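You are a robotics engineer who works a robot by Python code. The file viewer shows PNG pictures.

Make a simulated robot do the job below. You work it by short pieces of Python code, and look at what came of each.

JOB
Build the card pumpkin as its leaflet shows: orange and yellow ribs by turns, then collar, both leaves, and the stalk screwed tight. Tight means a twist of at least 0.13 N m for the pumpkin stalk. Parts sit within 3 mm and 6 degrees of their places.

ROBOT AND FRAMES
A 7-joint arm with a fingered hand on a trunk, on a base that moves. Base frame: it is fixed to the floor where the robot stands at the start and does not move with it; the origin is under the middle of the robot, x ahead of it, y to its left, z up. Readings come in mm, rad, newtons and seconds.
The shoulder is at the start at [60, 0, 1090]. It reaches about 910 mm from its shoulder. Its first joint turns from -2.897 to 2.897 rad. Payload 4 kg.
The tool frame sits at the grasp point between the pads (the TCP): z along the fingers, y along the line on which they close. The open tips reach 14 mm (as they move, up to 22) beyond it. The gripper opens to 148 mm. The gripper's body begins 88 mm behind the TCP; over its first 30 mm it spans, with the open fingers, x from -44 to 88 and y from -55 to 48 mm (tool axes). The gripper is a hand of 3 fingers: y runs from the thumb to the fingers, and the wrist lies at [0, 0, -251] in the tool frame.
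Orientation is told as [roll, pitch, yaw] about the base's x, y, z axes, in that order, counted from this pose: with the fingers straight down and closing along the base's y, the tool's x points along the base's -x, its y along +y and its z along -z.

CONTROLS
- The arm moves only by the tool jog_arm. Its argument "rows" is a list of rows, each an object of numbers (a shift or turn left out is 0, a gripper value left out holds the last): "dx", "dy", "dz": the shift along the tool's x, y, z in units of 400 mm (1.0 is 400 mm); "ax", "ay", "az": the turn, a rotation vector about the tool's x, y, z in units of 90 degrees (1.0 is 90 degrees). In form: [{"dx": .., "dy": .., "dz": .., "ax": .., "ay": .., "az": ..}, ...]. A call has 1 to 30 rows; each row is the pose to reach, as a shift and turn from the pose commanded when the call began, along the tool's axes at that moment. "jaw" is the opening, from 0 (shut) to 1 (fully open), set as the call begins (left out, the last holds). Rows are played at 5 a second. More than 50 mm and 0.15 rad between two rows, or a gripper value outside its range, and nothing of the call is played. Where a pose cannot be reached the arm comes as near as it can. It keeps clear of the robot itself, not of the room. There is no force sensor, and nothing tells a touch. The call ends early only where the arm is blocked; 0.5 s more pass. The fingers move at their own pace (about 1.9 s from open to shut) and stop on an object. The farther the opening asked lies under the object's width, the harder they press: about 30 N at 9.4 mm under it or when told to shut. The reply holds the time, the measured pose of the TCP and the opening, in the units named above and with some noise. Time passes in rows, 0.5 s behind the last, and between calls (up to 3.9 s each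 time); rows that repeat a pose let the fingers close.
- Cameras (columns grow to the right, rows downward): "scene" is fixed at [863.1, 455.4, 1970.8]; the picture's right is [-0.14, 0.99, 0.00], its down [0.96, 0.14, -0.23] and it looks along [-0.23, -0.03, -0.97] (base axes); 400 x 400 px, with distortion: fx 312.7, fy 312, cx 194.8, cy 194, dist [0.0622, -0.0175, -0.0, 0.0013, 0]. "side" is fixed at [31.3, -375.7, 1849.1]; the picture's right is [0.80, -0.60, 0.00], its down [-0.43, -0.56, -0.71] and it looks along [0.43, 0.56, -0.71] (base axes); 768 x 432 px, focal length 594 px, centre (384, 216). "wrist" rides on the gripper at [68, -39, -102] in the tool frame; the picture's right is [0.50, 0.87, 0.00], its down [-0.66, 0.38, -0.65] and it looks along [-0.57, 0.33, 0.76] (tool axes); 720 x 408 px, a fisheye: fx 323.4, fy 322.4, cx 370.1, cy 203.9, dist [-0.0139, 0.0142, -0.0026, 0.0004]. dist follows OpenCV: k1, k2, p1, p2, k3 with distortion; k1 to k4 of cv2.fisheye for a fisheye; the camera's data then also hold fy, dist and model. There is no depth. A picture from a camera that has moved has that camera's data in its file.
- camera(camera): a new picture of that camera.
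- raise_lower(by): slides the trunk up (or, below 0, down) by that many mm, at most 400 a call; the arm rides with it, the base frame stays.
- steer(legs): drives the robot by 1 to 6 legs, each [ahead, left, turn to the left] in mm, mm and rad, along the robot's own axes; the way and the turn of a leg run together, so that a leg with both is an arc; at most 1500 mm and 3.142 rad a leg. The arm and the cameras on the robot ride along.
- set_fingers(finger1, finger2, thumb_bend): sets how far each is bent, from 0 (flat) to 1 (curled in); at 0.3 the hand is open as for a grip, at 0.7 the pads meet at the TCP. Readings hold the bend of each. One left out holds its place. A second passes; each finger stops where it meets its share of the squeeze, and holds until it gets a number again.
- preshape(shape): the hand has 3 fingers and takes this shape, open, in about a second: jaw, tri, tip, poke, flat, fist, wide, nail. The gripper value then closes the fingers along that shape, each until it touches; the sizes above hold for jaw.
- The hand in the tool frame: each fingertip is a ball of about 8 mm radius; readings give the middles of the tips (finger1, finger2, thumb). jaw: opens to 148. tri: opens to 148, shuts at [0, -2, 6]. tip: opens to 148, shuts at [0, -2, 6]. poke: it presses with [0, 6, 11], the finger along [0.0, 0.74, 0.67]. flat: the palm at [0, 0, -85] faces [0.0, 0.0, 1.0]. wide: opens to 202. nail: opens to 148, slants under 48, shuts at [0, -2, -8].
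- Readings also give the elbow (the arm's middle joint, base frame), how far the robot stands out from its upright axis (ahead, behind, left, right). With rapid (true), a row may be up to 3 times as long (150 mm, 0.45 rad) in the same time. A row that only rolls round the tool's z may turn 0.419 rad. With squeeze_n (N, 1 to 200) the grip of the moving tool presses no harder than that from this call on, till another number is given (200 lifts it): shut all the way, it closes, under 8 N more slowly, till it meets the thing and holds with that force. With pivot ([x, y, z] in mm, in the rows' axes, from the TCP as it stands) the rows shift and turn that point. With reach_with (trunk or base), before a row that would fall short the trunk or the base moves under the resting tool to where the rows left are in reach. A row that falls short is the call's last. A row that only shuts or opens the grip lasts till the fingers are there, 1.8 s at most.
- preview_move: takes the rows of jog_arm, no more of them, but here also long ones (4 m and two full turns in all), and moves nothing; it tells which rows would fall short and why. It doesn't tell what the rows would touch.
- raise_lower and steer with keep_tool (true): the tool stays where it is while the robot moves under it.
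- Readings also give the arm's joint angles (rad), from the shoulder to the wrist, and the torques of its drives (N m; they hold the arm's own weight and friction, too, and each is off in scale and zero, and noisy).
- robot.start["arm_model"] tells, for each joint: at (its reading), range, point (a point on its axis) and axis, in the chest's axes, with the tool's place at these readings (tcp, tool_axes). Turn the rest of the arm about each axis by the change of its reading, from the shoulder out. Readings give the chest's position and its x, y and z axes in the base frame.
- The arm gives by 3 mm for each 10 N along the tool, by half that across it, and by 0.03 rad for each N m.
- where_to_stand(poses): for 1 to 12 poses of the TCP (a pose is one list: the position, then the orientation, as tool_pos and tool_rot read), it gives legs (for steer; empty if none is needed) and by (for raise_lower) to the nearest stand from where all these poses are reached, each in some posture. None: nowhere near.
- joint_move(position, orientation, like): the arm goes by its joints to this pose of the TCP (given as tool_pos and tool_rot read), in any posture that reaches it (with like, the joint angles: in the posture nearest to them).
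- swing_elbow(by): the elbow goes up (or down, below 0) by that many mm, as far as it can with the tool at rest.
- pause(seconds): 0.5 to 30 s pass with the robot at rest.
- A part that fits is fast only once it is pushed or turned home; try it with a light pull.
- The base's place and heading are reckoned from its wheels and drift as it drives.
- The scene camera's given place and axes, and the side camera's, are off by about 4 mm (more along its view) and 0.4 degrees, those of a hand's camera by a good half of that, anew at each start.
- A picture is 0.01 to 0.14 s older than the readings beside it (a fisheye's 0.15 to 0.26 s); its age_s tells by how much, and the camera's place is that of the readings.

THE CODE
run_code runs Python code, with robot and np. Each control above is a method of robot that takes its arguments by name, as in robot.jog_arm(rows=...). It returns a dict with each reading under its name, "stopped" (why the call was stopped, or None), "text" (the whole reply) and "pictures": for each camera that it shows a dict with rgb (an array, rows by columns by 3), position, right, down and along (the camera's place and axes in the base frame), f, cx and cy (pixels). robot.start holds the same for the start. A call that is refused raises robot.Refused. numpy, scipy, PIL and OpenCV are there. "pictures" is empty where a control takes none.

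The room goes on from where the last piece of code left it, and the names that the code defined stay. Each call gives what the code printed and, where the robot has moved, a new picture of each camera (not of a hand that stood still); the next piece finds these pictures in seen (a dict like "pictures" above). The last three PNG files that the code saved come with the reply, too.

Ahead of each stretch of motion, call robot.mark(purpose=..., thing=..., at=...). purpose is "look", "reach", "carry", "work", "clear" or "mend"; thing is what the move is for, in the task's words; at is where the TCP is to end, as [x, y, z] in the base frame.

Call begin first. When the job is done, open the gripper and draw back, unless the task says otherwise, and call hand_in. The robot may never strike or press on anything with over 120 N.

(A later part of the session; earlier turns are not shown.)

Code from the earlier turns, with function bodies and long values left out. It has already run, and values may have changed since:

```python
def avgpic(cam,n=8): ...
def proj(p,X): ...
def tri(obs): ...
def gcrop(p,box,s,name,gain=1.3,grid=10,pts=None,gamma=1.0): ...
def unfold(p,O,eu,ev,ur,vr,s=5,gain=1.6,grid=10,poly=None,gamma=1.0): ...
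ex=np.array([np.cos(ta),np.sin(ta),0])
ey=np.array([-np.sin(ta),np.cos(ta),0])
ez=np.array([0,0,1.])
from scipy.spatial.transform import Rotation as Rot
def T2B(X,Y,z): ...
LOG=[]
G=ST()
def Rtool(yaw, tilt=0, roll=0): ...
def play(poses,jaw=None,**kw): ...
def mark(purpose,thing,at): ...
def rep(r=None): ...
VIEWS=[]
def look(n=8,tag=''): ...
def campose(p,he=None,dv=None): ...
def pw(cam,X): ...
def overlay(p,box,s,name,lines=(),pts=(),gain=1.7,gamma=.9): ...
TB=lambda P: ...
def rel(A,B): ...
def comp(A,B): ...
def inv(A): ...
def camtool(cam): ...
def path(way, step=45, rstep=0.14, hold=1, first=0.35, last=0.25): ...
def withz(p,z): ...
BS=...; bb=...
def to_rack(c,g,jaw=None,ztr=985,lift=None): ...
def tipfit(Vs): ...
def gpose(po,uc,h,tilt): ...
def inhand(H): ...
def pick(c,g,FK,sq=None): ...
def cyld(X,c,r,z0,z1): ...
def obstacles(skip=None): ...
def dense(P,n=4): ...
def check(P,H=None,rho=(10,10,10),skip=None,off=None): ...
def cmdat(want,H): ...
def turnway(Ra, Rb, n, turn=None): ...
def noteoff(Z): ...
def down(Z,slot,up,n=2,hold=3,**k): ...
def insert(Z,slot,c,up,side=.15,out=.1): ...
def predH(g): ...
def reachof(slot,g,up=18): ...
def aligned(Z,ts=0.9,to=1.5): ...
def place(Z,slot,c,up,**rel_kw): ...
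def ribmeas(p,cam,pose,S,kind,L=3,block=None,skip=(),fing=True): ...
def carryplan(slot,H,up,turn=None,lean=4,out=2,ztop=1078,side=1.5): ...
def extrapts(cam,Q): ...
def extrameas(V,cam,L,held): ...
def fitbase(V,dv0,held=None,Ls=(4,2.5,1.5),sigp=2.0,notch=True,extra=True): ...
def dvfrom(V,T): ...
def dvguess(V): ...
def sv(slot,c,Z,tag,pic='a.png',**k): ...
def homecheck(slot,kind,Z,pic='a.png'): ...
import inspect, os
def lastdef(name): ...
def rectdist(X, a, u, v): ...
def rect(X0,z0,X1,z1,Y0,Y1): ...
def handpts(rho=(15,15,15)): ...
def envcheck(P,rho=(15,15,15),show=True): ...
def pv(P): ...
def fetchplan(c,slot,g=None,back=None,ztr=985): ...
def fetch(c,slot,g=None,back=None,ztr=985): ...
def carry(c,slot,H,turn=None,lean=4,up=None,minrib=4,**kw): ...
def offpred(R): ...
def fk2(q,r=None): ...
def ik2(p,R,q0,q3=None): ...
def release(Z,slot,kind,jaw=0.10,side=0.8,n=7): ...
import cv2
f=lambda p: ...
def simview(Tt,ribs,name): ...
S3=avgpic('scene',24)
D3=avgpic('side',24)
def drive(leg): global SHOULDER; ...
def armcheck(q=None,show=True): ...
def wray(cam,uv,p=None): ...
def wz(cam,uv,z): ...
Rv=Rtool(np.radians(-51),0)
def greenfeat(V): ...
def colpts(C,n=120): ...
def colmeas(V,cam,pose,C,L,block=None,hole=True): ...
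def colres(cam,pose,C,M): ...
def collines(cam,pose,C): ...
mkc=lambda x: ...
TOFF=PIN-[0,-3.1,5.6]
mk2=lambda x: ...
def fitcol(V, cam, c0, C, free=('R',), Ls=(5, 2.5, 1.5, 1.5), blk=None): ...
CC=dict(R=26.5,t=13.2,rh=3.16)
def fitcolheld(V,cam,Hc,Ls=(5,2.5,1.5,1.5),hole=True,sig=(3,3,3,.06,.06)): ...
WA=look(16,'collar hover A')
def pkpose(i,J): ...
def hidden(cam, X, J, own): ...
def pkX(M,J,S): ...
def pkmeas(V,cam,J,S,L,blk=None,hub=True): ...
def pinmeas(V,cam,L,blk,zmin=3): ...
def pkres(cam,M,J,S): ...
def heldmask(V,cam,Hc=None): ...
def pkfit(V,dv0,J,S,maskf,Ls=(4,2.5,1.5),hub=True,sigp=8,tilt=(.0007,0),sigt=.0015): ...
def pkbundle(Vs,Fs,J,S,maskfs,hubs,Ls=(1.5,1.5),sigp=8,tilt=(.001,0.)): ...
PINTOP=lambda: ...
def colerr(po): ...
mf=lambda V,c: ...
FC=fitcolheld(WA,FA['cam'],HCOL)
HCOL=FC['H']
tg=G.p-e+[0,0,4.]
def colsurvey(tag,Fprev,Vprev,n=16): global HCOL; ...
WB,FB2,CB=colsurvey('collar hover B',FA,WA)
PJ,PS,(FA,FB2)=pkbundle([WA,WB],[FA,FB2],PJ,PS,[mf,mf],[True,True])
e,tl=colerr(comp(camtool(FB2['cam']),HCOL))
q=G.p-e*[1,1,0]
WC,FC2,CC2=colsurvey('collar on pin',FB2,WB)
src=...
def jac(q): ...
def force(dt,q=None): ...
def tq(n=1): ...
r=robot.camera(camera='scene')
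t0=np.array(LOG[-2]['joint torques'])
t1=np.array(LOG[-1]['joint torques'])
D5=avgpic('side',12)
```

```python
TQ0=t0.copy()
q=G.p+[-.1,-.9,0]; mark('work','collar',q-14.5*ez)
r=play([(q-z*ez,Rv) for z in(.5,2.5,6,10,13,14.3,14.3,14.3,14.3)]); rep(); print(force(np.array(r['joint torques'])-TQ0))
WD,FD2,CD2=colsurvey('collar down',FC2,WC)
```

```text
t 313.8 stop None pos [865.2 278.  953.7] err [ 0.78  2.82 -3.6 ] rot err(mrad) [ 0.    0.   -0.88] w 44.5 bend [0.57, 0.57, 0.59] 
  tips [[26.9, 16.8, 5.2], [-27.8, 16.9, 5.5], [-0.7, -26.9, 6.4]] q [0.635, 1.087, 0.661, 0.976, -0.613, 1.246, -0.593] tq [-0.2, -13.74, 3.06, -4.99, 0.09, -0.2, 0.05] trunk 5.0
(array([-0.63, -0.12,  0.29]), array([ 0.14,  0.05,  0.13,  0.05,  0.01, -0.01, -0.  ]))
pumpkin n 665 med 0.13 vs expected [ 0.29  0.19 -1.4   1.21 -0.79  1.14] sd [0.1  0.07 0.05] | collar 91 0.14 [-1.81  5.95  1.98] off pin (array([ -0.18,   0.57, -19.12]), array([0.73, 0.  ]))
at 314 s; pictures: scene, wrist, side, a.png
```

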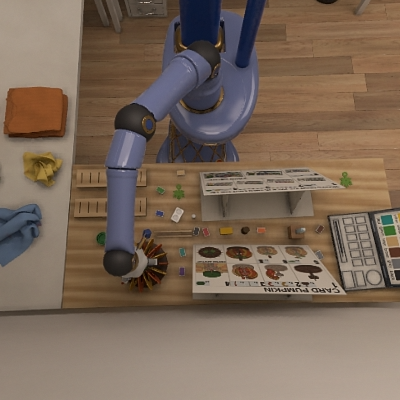

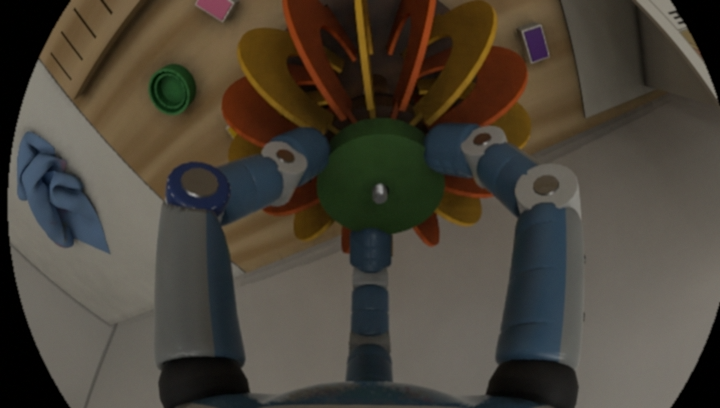

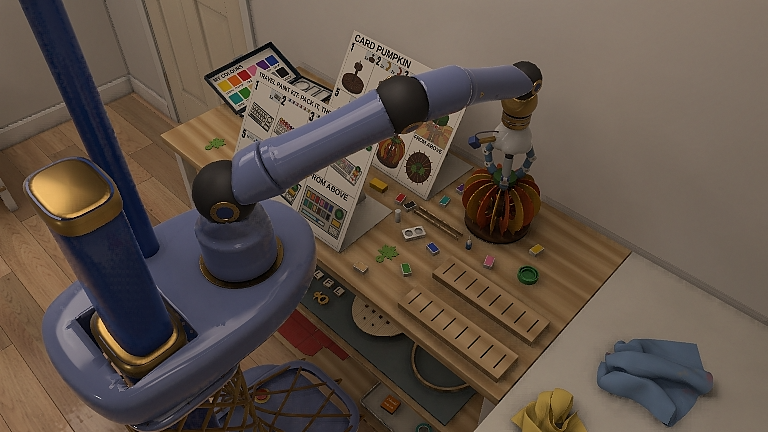

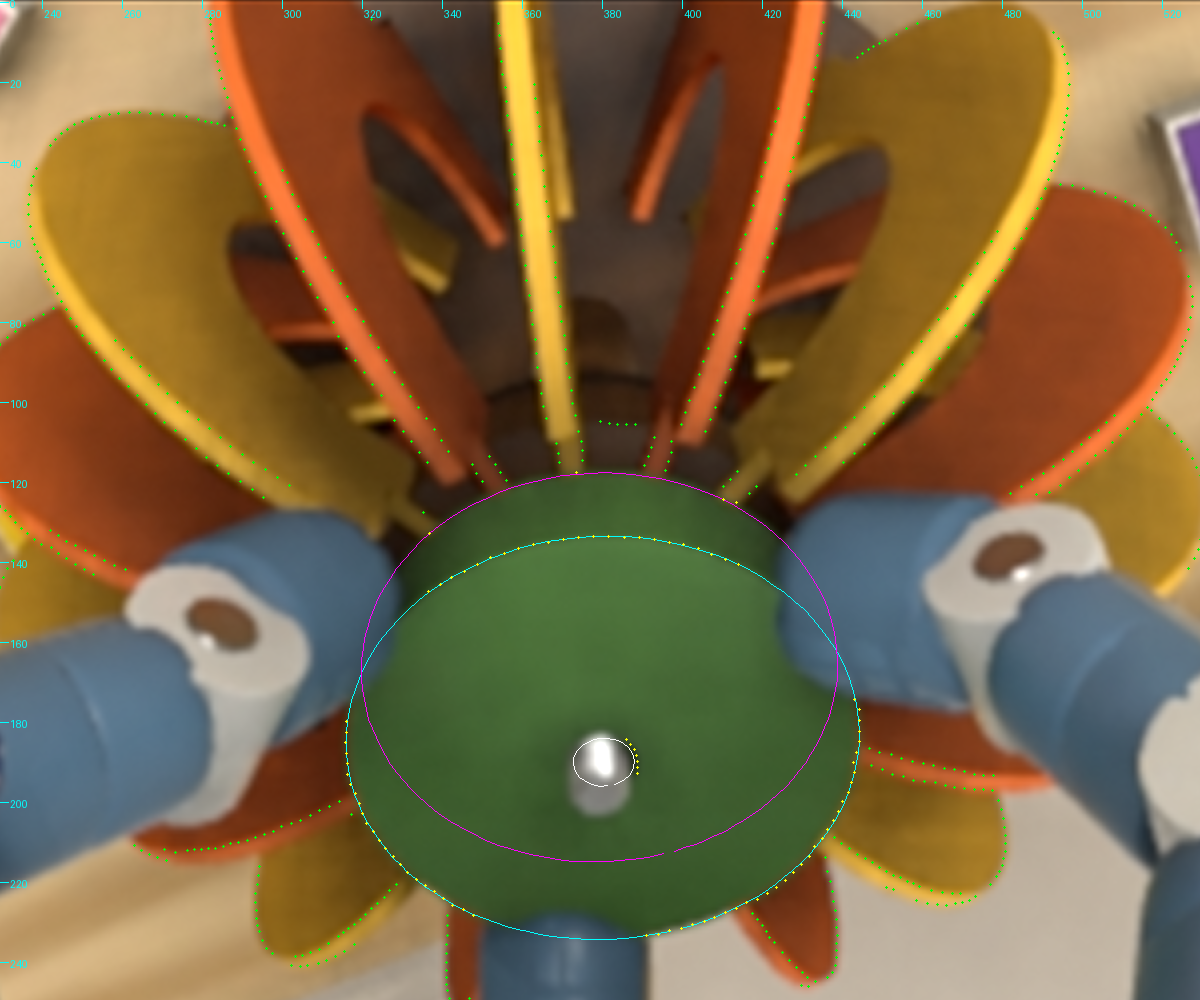

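```python
mark('clear','collar',G.p)
r=play([(G.p,Rv)]*4,jaw=0.42,squeeze_n=3); rep(); print(force(np.array(r['joint torques'])-TQ0))
def seatedcol(V,F,z0=13.2):
    cam=F['cam']; po=(bb[:3]+(BS['H']+z0)*ez,np.eye(3))
    C=fitcolheld(V,cam,rel(camtool(cam),po),Ls=(7,4,2.5,1.5,1.5),hole=False,sig=(1,1,6,.04,.04)); print('collar top over hub %.1f'%(C['pose'][0][2]-bb[2]-BS['H']),'centre',C['pose'][0][:2]-bb[:2],'tilt',np.degrees(C['pose'][1][:2,2]),C['n'],'%.2f'%C['med']); return C
def seatmask(V,cam,z0=13.2):
    return heldmask(V,cam,rel(camtool(cam),(bb[:3]+(BS['H']+z0)*ez,np.eye(3))))
WE=look(16,'collar released'); dv0=dvfrom(WE,camtool(FD2['cam'])); FE=pkfit(WE,dv0,PJ,PS,seatmask,Ls=(3,1.5,1.5),hub=False,sigp=2,tilt=(.0012,.0005)); print(FE['n'],FE['med'],(FE['dv']-dv0)*[1,1,1,1e3,1e3,1e3])
CE=seatedcol(WE,FE)
overlay(WE,(250,40,510,250),4.5,'a.png',collines(FE['cam'],CE['pose'],CC),[(FE['M']['m'],(0,255,0)),(CE['M']['m'],(255,255,0))],gain=2.)
```

```text
t 315.6 stop None pos [864.5 277.7 954.7] err [ 0.08  2.52 -2.6 ] rot err(mrad) [-0.63  0.78 -0.88] w 62.9 bend [0.53, 0.53, 0.53] 
  tips [[33.2, 18.4, 6.4], [-34.4, 20.1, 6.1], [0.4, -39.7, 6.8]] q [0.634, 1.089, 0.661, 0.972, -0.613, 1.251, -0.592] tq [0.06, -12.65, 2.16, -4.56, -0.22, 0.11, 0.01] trunk 5.0
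(array([0.37, 0.78, 1.98]), array([-0.26,  0.05,  0.01, -0.05, -0.1 ,  0.03, -0.04]))
629 0.14155372717408388 [ 0.08  0.71  0.88 -2.35  0.72 -0.33]
collar top over hub 16.1 centre [-0.41  0.29] tilt [3.37 0.87] 122 0.18
at 316 s; pictures: scene, wrist, side, a.png
```

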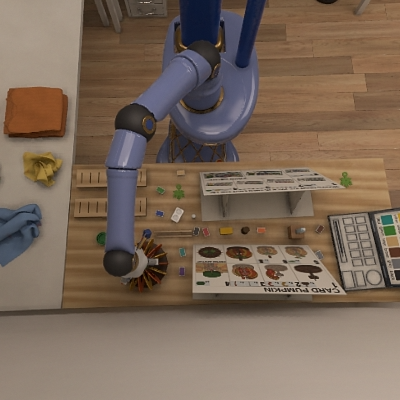

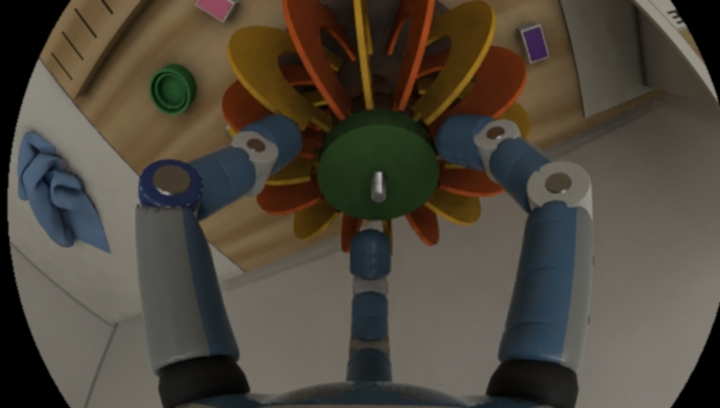

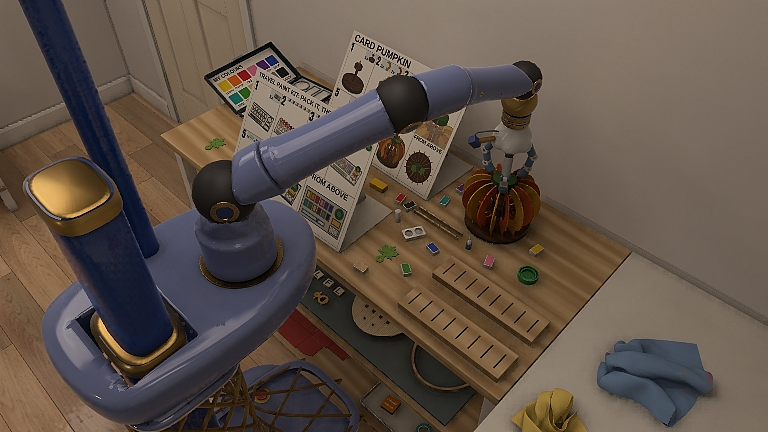

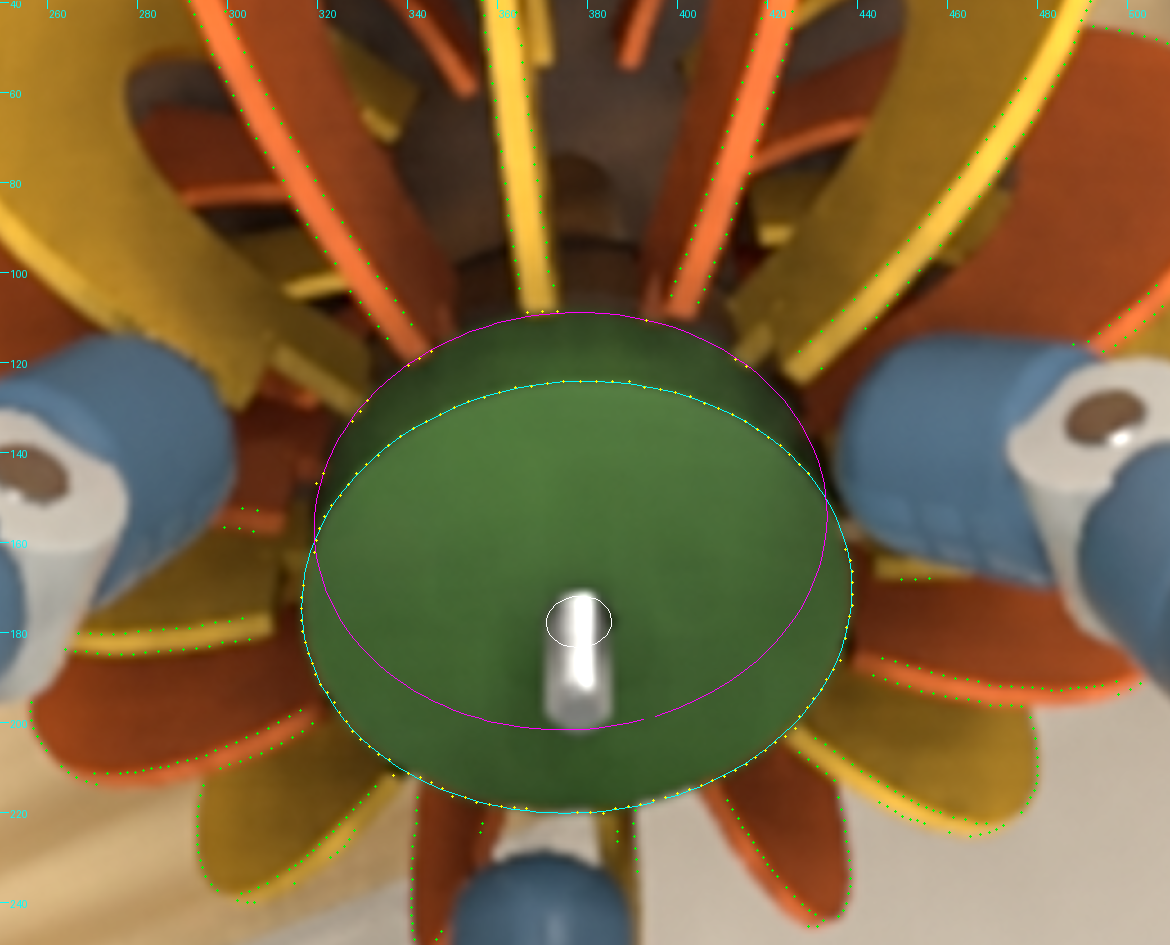

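```python
T=camtool(FE['cam']); tcp=T[0]+T[1]@TOFF; hz=tcp[2]-14.1-bb[2]-BS['H']; print('tips over hub',hz,'axis off',tcp[:2]-bb[:2])
q=G.p-np.r_[tcp[:2]-bb[:2],0]; zc=lambda h:withz(q,q[2]+h-hz)
mark('work','collar',zc(11.5))
play([(withz(G.p,G.p[2]+4),Rv),(zc(22),Rv)])
r=play([(zc(22),Rv)]*2+[(zc(21),Rv)],jaw=0.16,squeeze_n=10); rep(); TQ0=np.array(r['joint torques'])
r=play([(zc(h),Rv) for h in(18,15.5,13.5,12,11,11,11)]); rep(); print(force(np.array(r['joint torques'])-TQ0))
WF=look(16,'collar pressed'); T0=comp(comp(WF['cmd'],inv(WE['cmd'])),camtool(FE['cam'])); dv0=dvfrom(WF,T0); FF=pkfit(WF,dv0,PJ,PS,seatmask,Ls=(5,3,1.5,1.5),hub=False,sigp=2,tilt=(.0012,.0005)); print(FF['n'],FF['med'],(FF['dv']-dv0)*[1,1,1,1e3,1e3,1e3])
CF=seatedcol(WF,FF); T=camtool(FF['cam']); print('tips over hub',(T[0]+T[1]@TOFF)[2]-14.1-bb[2]-BS['H'])
overlay(WF,(250,40,510,250),4.5,'a.png',collines(FF['cam'],CF['pose'],CC),[(FF['M']['m'],(0,255,0)),(CF['M']['m'],(255,255,0))],gain=2.)
```

```text
tips over hub 12.964890665062683 axis off [-4.6  -2.11]
t 318.5 stop None pos [871.3 280.1 963.4] err [ 2.27  2.81 -1.94] rot err(mrad) [-1.26  1.56 -2.88] w 24.2 bend [0.64, 0.64, 0.63] 
  tips [[16.7, 9.4, 6.7], [-17.3, 9.9, 5.9], [-0.2, -19.9, 5.8]] q [0.618, 1.094, 0.661, 0.929, -0.607, 1.279, -0.604] tq [-0.2, -13.67, 2.74, -5.1, 0.06, -0.01, 0.01] trunk 5.0
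t 320.4 stop None pos [870.9 281.2 956.9] err [1.87 3.91 1.56] rot err(mrad) [-1.56 -1.26 -2.88] w 22.1 bend [0.64, 0.64, 0.64] 
  tips [[16.7, 9.4, 6.7], [-17.3, 9.9, 5.9], [-0.2, -19.1, 6.1]] q [0.616, 1.103, 0.656, 0.932, -0.607, 1.267, -0.6] tq [-0.72, -10.33, 1.87, -3.08, 0.14, 0.04, 0.03] trunk 5.0
(array([ 0.28, -0.55,  5.99]), array([-0.22, -0.33, -0.17,  0.25, -0.06, -0.01,  0.02]))
671 0.12817273200024085 [ 0.77 -0.36  3.19  2.6  -2.96 -0.19]
collar top over hub 14.1 centre [-0.43  0.11] tilt [ 0.12 -0.12] 71 0.15
tips over hub 14.332904095794618
at 320 s; pictures: scene, wrist, side, a.png
```

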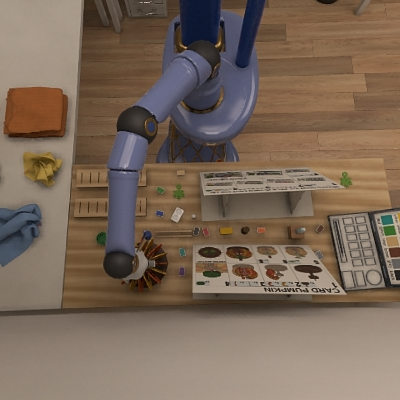

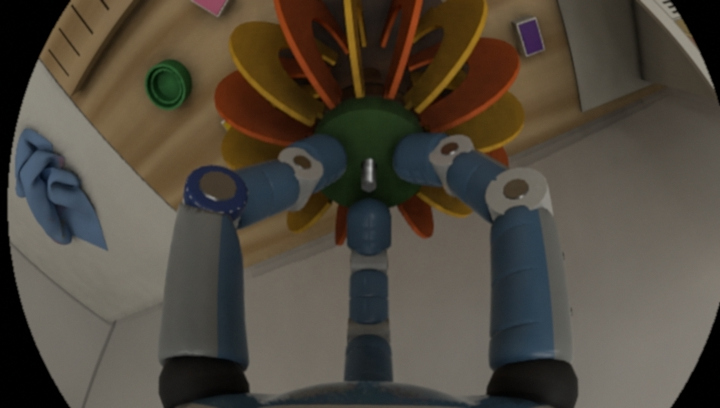

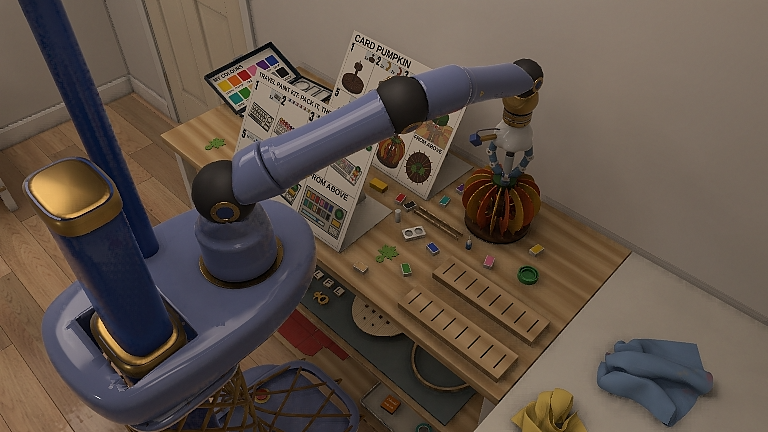

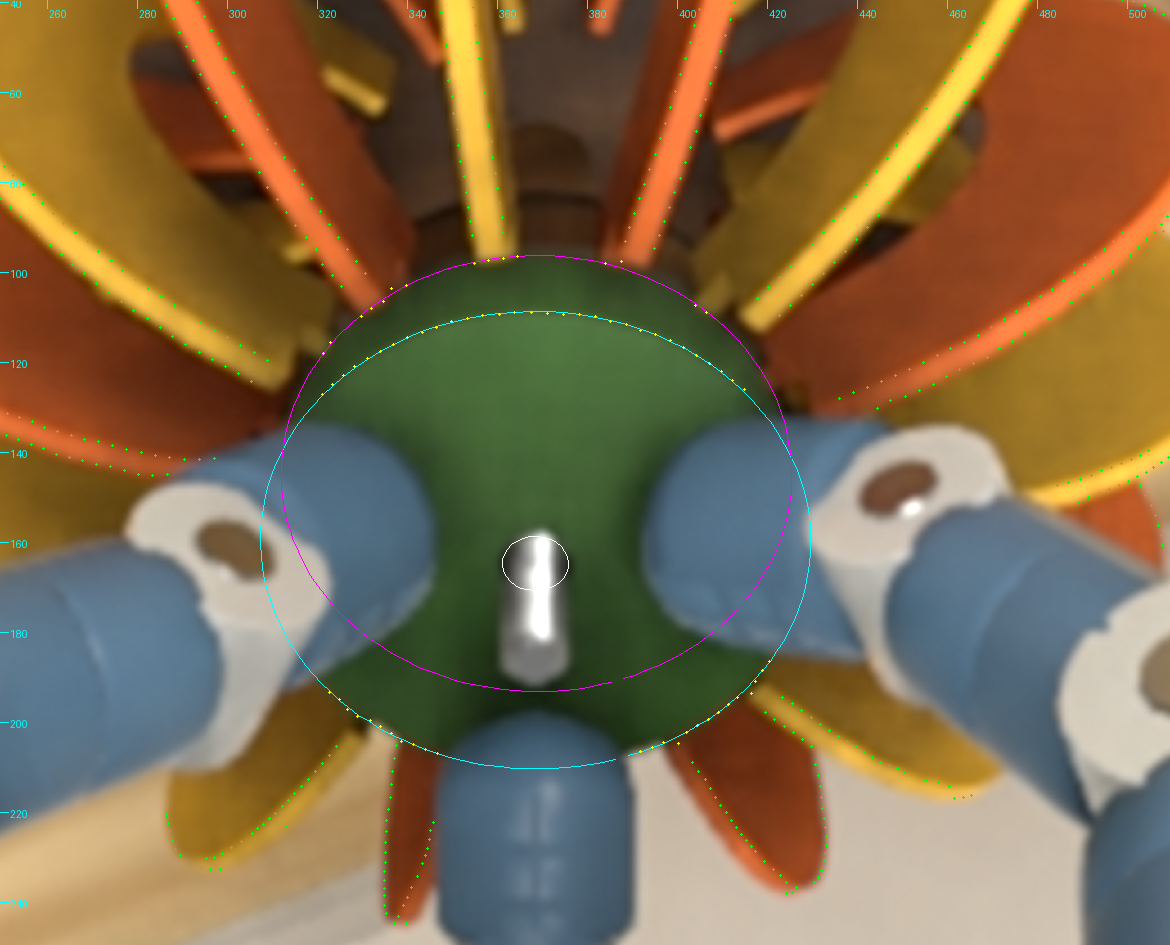

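```python
mark('work','collar',zc(6))
r=play([(zc(h),Rv) for h in(9,7,6,6,6)]); rep(); print(force(np.array(r['joint torques'])-TQ0))
WG=look(16,'collar pressed 2'); dv0=dvfrom(WG,camtool(FF['cam'])); FG=pkfit(WG,dv0,PJ,PS,seatmask,Ls=(5,3,1.5,1.5),hub=False,sigp=2,tilt=(.0012,.0005),sigt=.004); print(FG['n'],FG['med'],(FG['dv']-dv0)*[1,1,1,1e3,1e3,1e3])
CG=seatedcol(WG,FG); T=camtool(FG['cam']); print('tips over hub',(T[0]+T[1]@TOFF)[2]-14.1-bb[2]-BS['H'])
overlay(WG,(250,40,510,250),4.5,'a.png',collines(FG['cam'],CG['pose'],CC),[(FG['M']['m'],(0,255,0)),(CG['M']['m'],(255,255,0))],gain=2.)
```

```text
t 321.5 stop None pos [870.7 281.1 956.6] err [1.67 3.81 6.26] rot err(mrad) [ 3.   -5.29  0.12] w 23.7 bend [0.64, 0.64, 0.63] 
  tips [[16.7, 9.4, 6.7], [-17.3, 9.9, 5.9], [-0.2, -19.1, 6.1]] q [0.62, 1.103, 0.658, 0.935, -0.606, 1.26, -0.604] tq [0.83, -7.22, -0.32, -1.41, -0.71, 0.57, 0.07] trunk 5.0
(array([ 2.03,  2.27, 11.48]), array([-0.59, -0.56, -0.09,  0.58, -0.26,  0.01,  0.06]))
669 0.13674887405304098 [-0.53 -0.57 -0.03  3.4  -1.74  1.  ]
collar top over hub 14.0 centre [-0.4   0.02] tilt [-0.08 -0.16] 68 0.13
tips over hub 14.328532391477495
at 322 s; pictures: scene, wrist, side, a.png
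```

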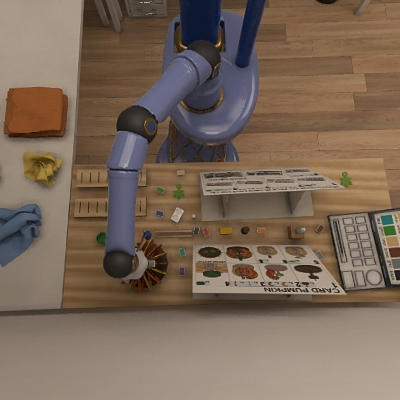

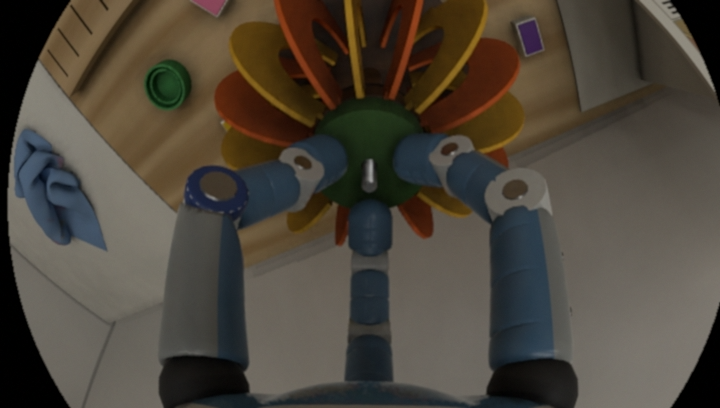

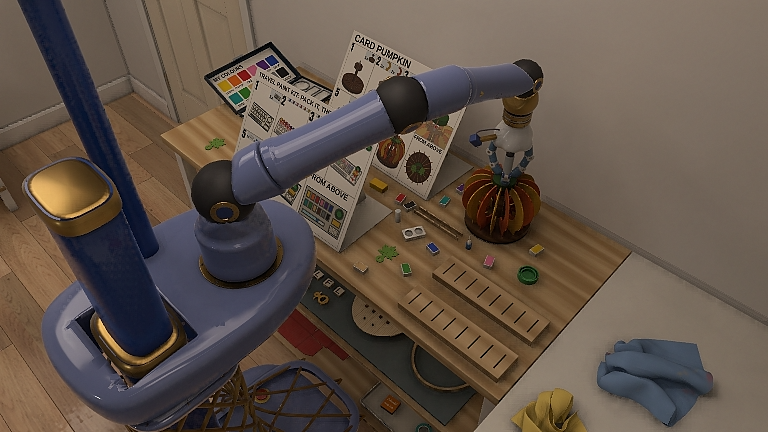

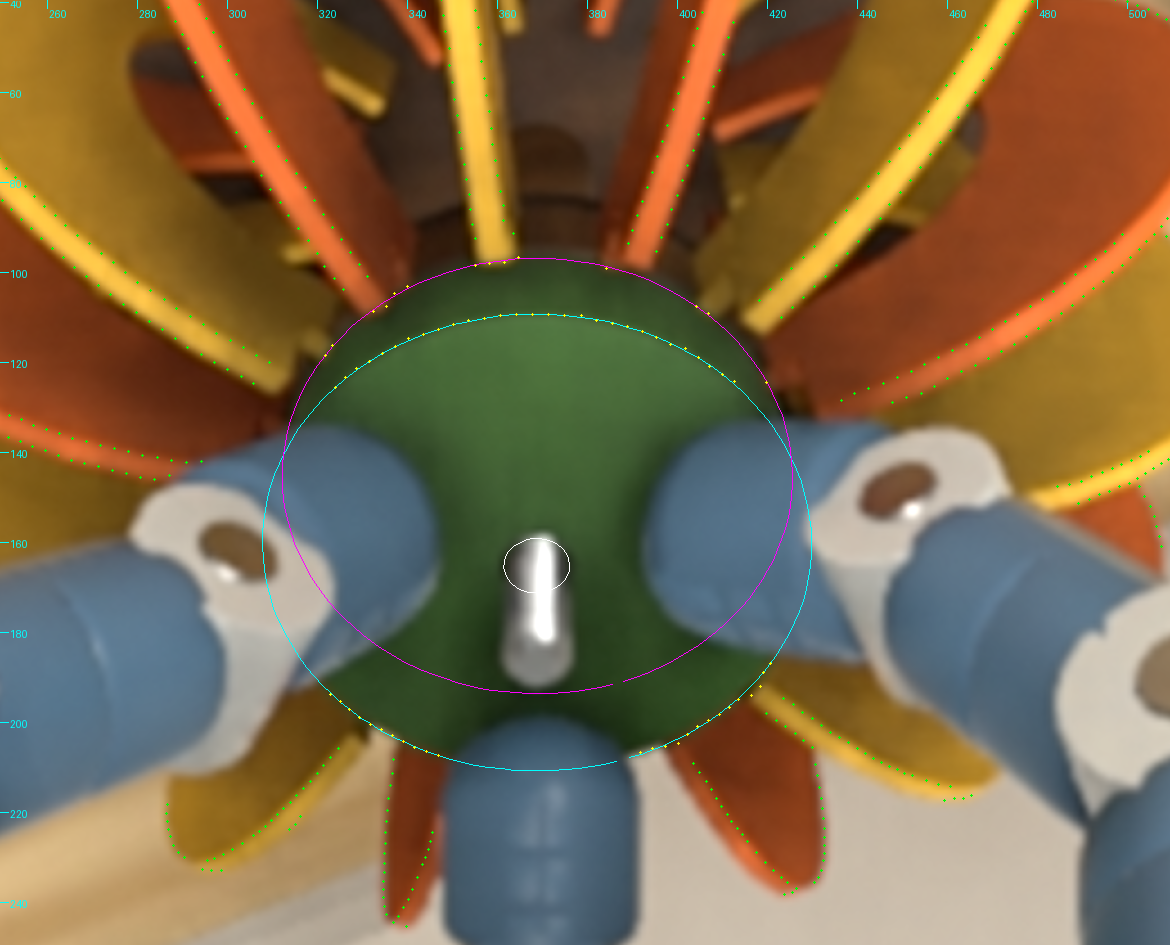

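```python
print(type(VIEWS),len(VIEWS)); tags=[v.get('tag','') if isinstance(v,dict) else v for v in VIEWS]; print(list(enumerate(tags))[-45:])
d=lastdef('unfold'); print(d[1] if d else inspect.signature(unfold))
# leaflet corners by the two fixed cameras
for nm,s,dd in (('top right',(193.2,293.5),(473,89.5)),('top left',(347,294.2),(353.8,29.3)),('bottom right',(192.5,244.2),(425,197))):
    try: print(nm,TB(tri([(S3,s),(D3,dd)])[0] if isinstance(tri([(S3,s),(D3,dd)]),tuple) else tri([(S3,s),(D3,dd)])))
    except Exception as e: print(e)
```

```text
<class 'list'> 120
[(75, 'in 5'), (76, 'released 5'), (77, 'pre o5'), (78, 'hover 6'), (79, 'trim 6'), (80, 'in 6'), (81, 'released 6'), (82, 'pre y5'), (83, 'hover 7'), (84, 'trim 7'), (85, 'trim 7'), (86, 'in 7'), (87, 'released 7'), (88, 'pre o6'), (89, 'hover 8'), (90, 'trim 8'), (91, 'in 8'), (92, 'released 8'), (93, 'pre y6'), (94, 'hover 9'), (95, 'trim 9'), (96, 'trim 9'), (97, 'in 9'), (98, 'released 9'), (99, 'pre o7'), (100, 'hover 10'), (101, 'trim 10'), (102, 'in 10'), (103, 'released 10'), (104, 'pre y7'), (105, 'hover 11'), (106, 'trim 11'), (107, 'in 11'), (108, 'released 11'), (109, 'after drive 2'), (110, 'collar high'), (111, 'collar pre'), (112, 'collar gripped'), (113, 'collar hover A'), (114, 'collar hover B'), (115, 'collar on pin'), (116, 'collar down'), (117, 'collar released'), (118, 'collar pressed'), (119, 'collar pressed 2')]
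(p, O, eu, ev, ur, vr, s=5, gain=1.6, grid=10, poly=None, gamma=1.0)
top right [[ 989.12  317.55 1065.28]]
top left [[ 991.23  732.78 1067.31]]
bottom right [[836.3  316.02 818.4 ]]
at 322 s; pictures: none, as the robot has not moved
```

```python
O=T2B(833,322,812); ev=T2B(987,324,1066)-O; Lh=np.linalg.norm(ev); ev/=Lh; eu=T2B(0,-1,0)-T2B(0,0,0); print(Lh)
def rectw(V,ur,vr,s=4,gain=2.0,O=O,cam=None):
    u,v=np.meshgrid(np.arange(ur[0],ur[1],1/s),np.arange(vr[1],vr[0],-1/s)); X=O+u.reshape(-1,1)*eu+v.reshape(-1,1)*ev
    uv=(pw(cam or campose(V),X) if V['rgb'].shape[1]==720 else proj(V,X)).reshape(*u.shape,2).astype(np.float32)
    return np.clip(cv2.remap(V['f32'].astype(np.float32),uv[...,0],uv[...,1],cv2.INTER_CUBIC)*gain,0,255).astype(np.uint8)
ims=[rectw(V,(-120,10),(-10,150),3,g) for V,g in((D3,1.3),(S3,1.3),(VIEWS[109],1.7),(VIEWS[78],1.9),(VIEWS[73],2.2),(VIEWS[83],1.9))]
cv2.imwrite('a.png',np.vstack([np.hstack(ims[:3]),np.hstack(ims[3:])])[...,::-1])
ims=[rectw(V,(-420,-200),(-10,150),3,g) for V,g in((VIEWS[109],1.7),(VIEWS[110],1.9),(S3,1.3),(VIEWS[111],1.9))]
cv2.imwrite('b.png',np.vstack([np.hstack(ims[:2]),np.hstack(ims[2:])])[...,::-1])
```

```text
297.0454510676775
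at 322 s; pictures: a.png, b.png
```

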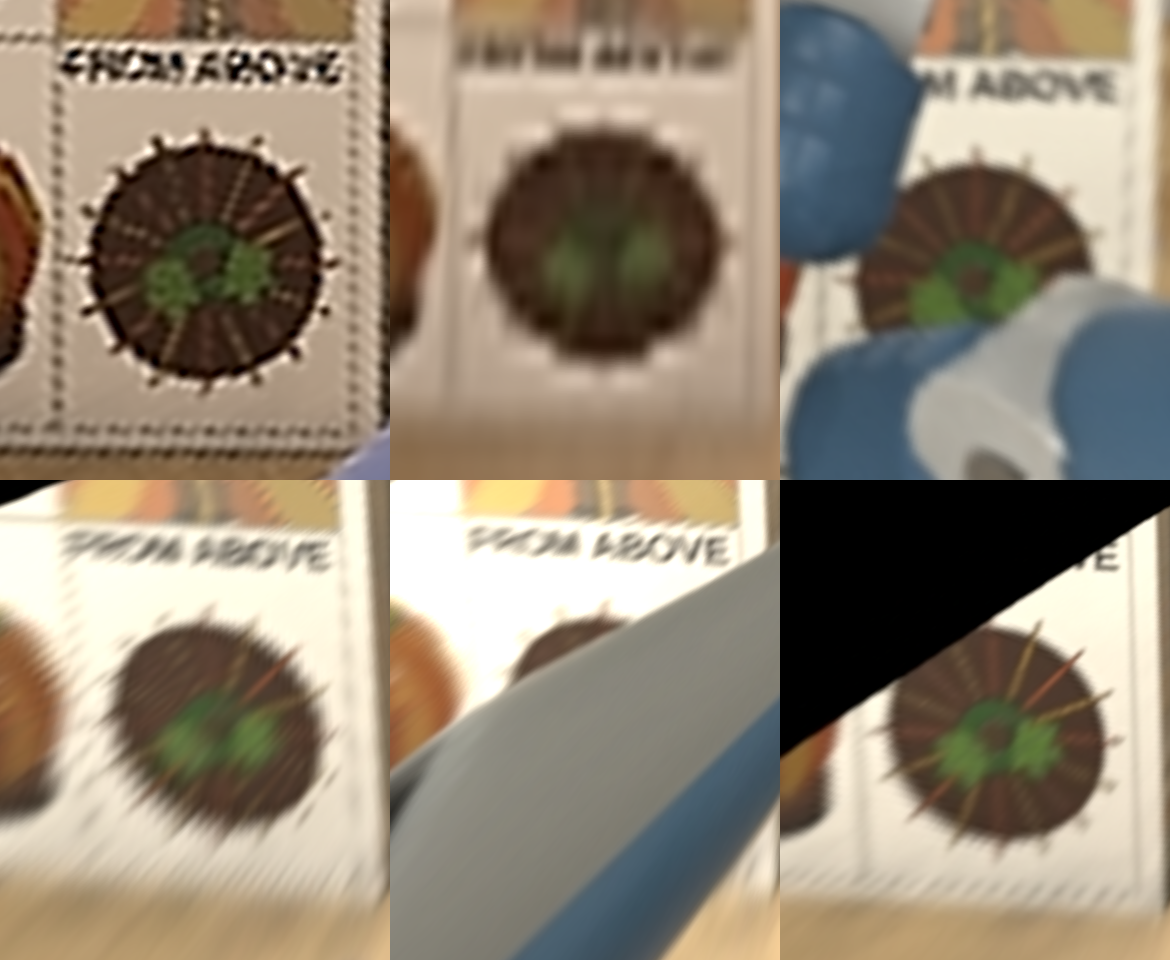

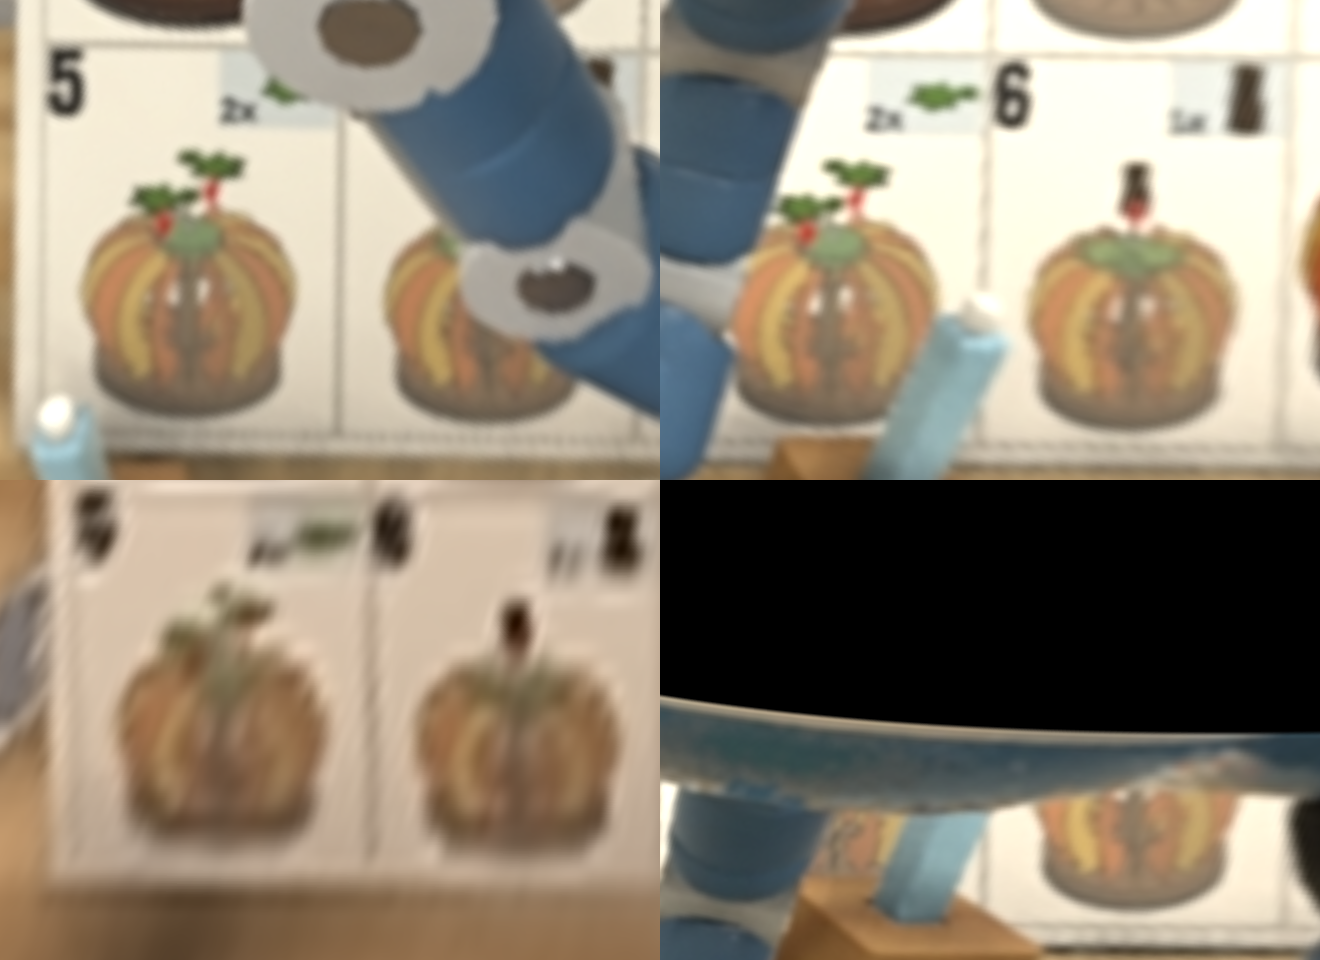

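```python
def panel(V,g):
    im=rectw(V,(-120,10),(-10,150),6,g).astype(float); Y=im@[.3,.59,.11]
    m=((Y<.55*np.percentile(Y,80))&(im.sum(2)>40)).astype(np.uint8); m[:200]=0; m=cv2.morphologyEx(m,cv2.MORPH_OPEN,np.ones((25,25),np.uint8)); m=cv2.morphologyEx(m,cv2.MORPH_CLOSE,np.ones((45,45),np.uint8))
    n,lab,st,ce=cv2.connectedComponentsWithStats(m); k=lab[420,420] or lab[620,420]; c=max(cv2.findContours((lab==k).astype(np.uint8),cv2.RETR_EXTERNAL,cv2.CHAIN_APPROX_NONE)[0],key=len)[:,0]
    ok=cv2.erode((im.sum(2)>20).astype(np.uint8),np.ones((21,21),np.uint8))[c[:,1],c[:,0]]>0; (cx,cy),(a,b),an=cv2.fitEllipse(c[ok].astype(np.float32)); an=np.radians(an)
    Q=np.array([[np.cos(an),-np.sin(an)],[np.sin(an),np.cos(an)]]); A=Q@np.diag([a/2,b/2])@Q.T/240
    return cv2.warpAffine(im.astype(np.uint8),np.c_[A,np.array([cx,cy])-A@[300,300]],(600,600),flags=cv2.INTER_CUBIC|cv2.WARP_INVERSE_MAP)
ims=[]
for V,g in((D3,1.3),(VIEWS[83],1.9),(VIEWS[87],2.3)):
    im=panel(V,g); f=im.astype(float); gr=np.clip((f[...,1]-f[...,2])/(f.sum(2)+1)-.15,0,None)*(f[...,1]>f[...,0]); yy,xx=np.mgrid[:600,:600]-300.; rr=np.hypot(xx,yy); th=np.degrees(np.arctan2(-xx,-yy))
    out=[]
    for s in(xx>10,xx<-10): w=gr*s*(rr>55)*(rr<175); out.append(np.degrees(np.arctan2(-(w*xx).sum(),-(w*yy).sum())))
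    ring=(rr>252)&(rr<275)&(f.sum(2)>150); w=(f[...,2][ring].mean()-f[...,2][ring]); ph=np.degrees(np.angle((w*np.exp(16j*np.radians(th[ring]))).sum()))/16
    print(np.round(out,1),'rib phase',round(ph,1),'->',np.round(np.array(out)-ph,1)); ims.append(im)
cv2.imwrite('a.png',np.hstack(ims)[...,::-1])
def top(V,c,hw=45,z=805.5,s=7,gain=2.,cam=None):
    u,v=np.meshgrid(np.arange(-hw,hw,1/s),np.arange(hw,-hw,-1/s)); X=withz(c,z)+v.reshape(-1,1)*ex-u.reshape(-1,1)*ey
    uv=pw(cam or campose(V),X).reshape(*u.shape,2).astype(np.float32)
    return np.clip(cv2.remap(V['f32'].astype(np.float32),uv[...,0],uv[...,1],cv2.INTER_CUBIC)*gain,0,255).astype(np.uint8)
cv2.imwrite('b.png',np.hstack([top(VIEWS[i],T2B(635,266,0),s=5) for i in(93,104,89)])[...,::-1])
```

```text
[-104.9  121.5] rib phase -0.1 -> [-104.8  121.6]
[-107.8  120.2] rib phase -0.3 -> [-107.5  120.5]
[-107.9  118.8] rib phase -0.5 -> [-107.4  119.2]
at 322 s; pictures: a.png, b.png
```

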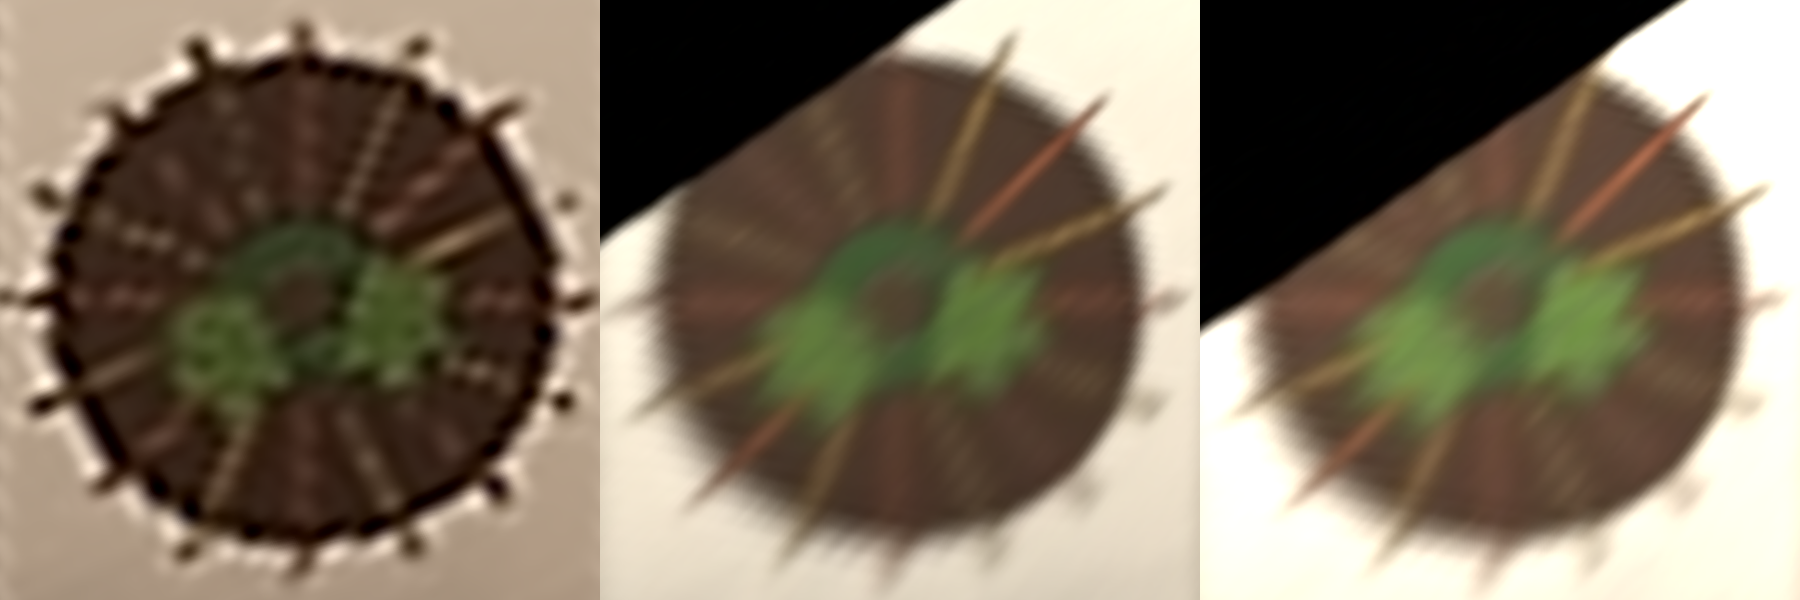

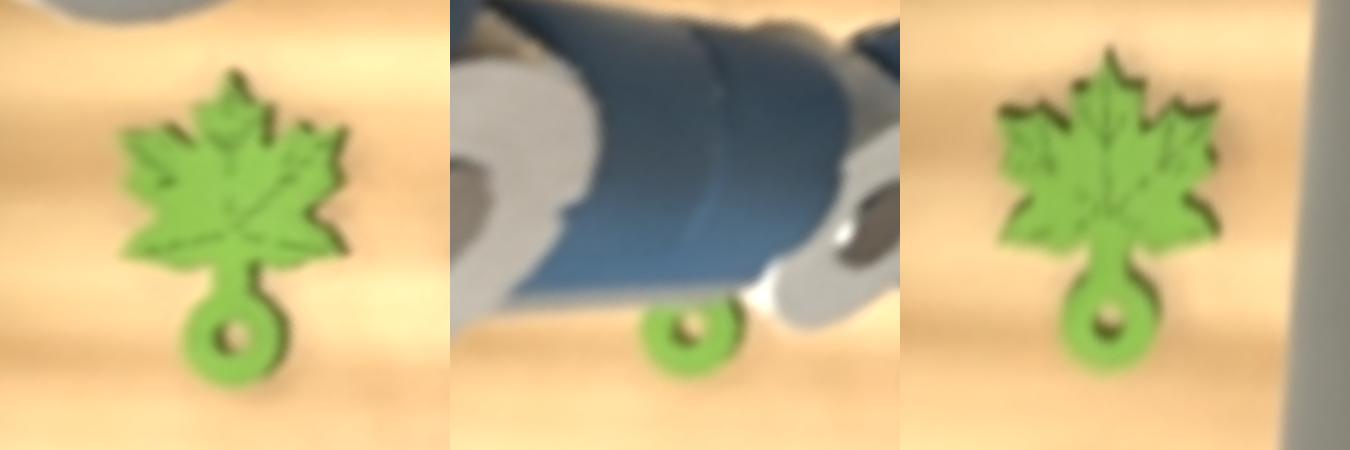

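```python
CC['R']=26.67; CC['t']=13.28
LEAF1=T2B(613,266,808); Rl=Rtool(np.radians(-81),0)
mark('clear','collar',withz(G.p,1010))
Rs=turnway(G.R,Rl,4)
P=path([(withz(G.p,995),Rv,12),(T2B(880,155,1015),Rs[0])],hold=1,first=.15,last=.4); play(P); rep()
mark('reach','leaf',LEAF1)
r=robot.preshape(shape='nail'); G.last=r; G.jaw=1.; print(r['text'][:420])
WH=look(12,'collar seated'); T0=comp(comp(WH['cmd'],inv(WA['cmd'])),camtool(FA['cam'])); dv0=dvfrom(WH,T0); FH=pkfit(WH,dv0,PJ,PS,seatmask,Ls=(6,3,1.5,1.5),hub=False,sigp=3,tilt=(.0012,.0005)); print(FH['n'],FH['med'],(FH['dv']-dv0)*[1,1,1,1e3,1e3,1e3])
CH=seatedcol(WH,FH)
overlay(WH,(200,20,540,300),3.4,'a.png',collines(FH['cam'],CH['pose'],CC),[(FH['M']['m'],(0,255,0)),(CH['M']['m'],(255,255,0))],gain=2.)
```

```text
t 323.0 stop None pos [ 849.   286.6 1012.5] err [ 2.07  1.75 -2.5 ] rot err(mrad) [2.56 1.57 1.02] w 25.5 bend [0.64, 0.64, 0.63] 
  tips [[16.7, 9.4, 6.7], [-16.9, 8.7, 5.7], [0.4, -19.8, 5.5]] q [0.649, 0.951, 0.654, 1.052, -0.539, 1.295, -0.463] tq [-0.12, -13.03, 2.94, -5.16, 0.01, 0.01, 0.0] trunk 5.0
time_s: 323.9
tool_pos: [849.2, 286.5, 1012.1]
tool_rot: [0.0, 0.007, -1.02]
width: 138.2
shape: nail
bend: [0.32, 0.31, 0.33]
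fingertips: [[68.0, 39.2, 6.5], [-68.6, 40.2, 6.9], [0.1, -78.3, 7.0]]
joint angles: [0.649, 0.953, 0.656, 1.051, -0.538, 1.297, -0.464]
joint torques: [0.0, -12.91, 2.71, -5.13, 0.04, -0.03, 0.06]
elbow: [529.1, 275.7, 1321.3]
trunk travel left (down, up): [-585.0, 5.0]
robot x, y, heading: 
989 0.13552193635632354 [ 1.77  0.04 -0.3   4.2   1.65  3.39]
collar top over hub 14.4 centre [-0.48  0.19] tilt [0.03 0.07] 130 0.15
at 324 s; pictures: scene, wrist, side, a.png
```

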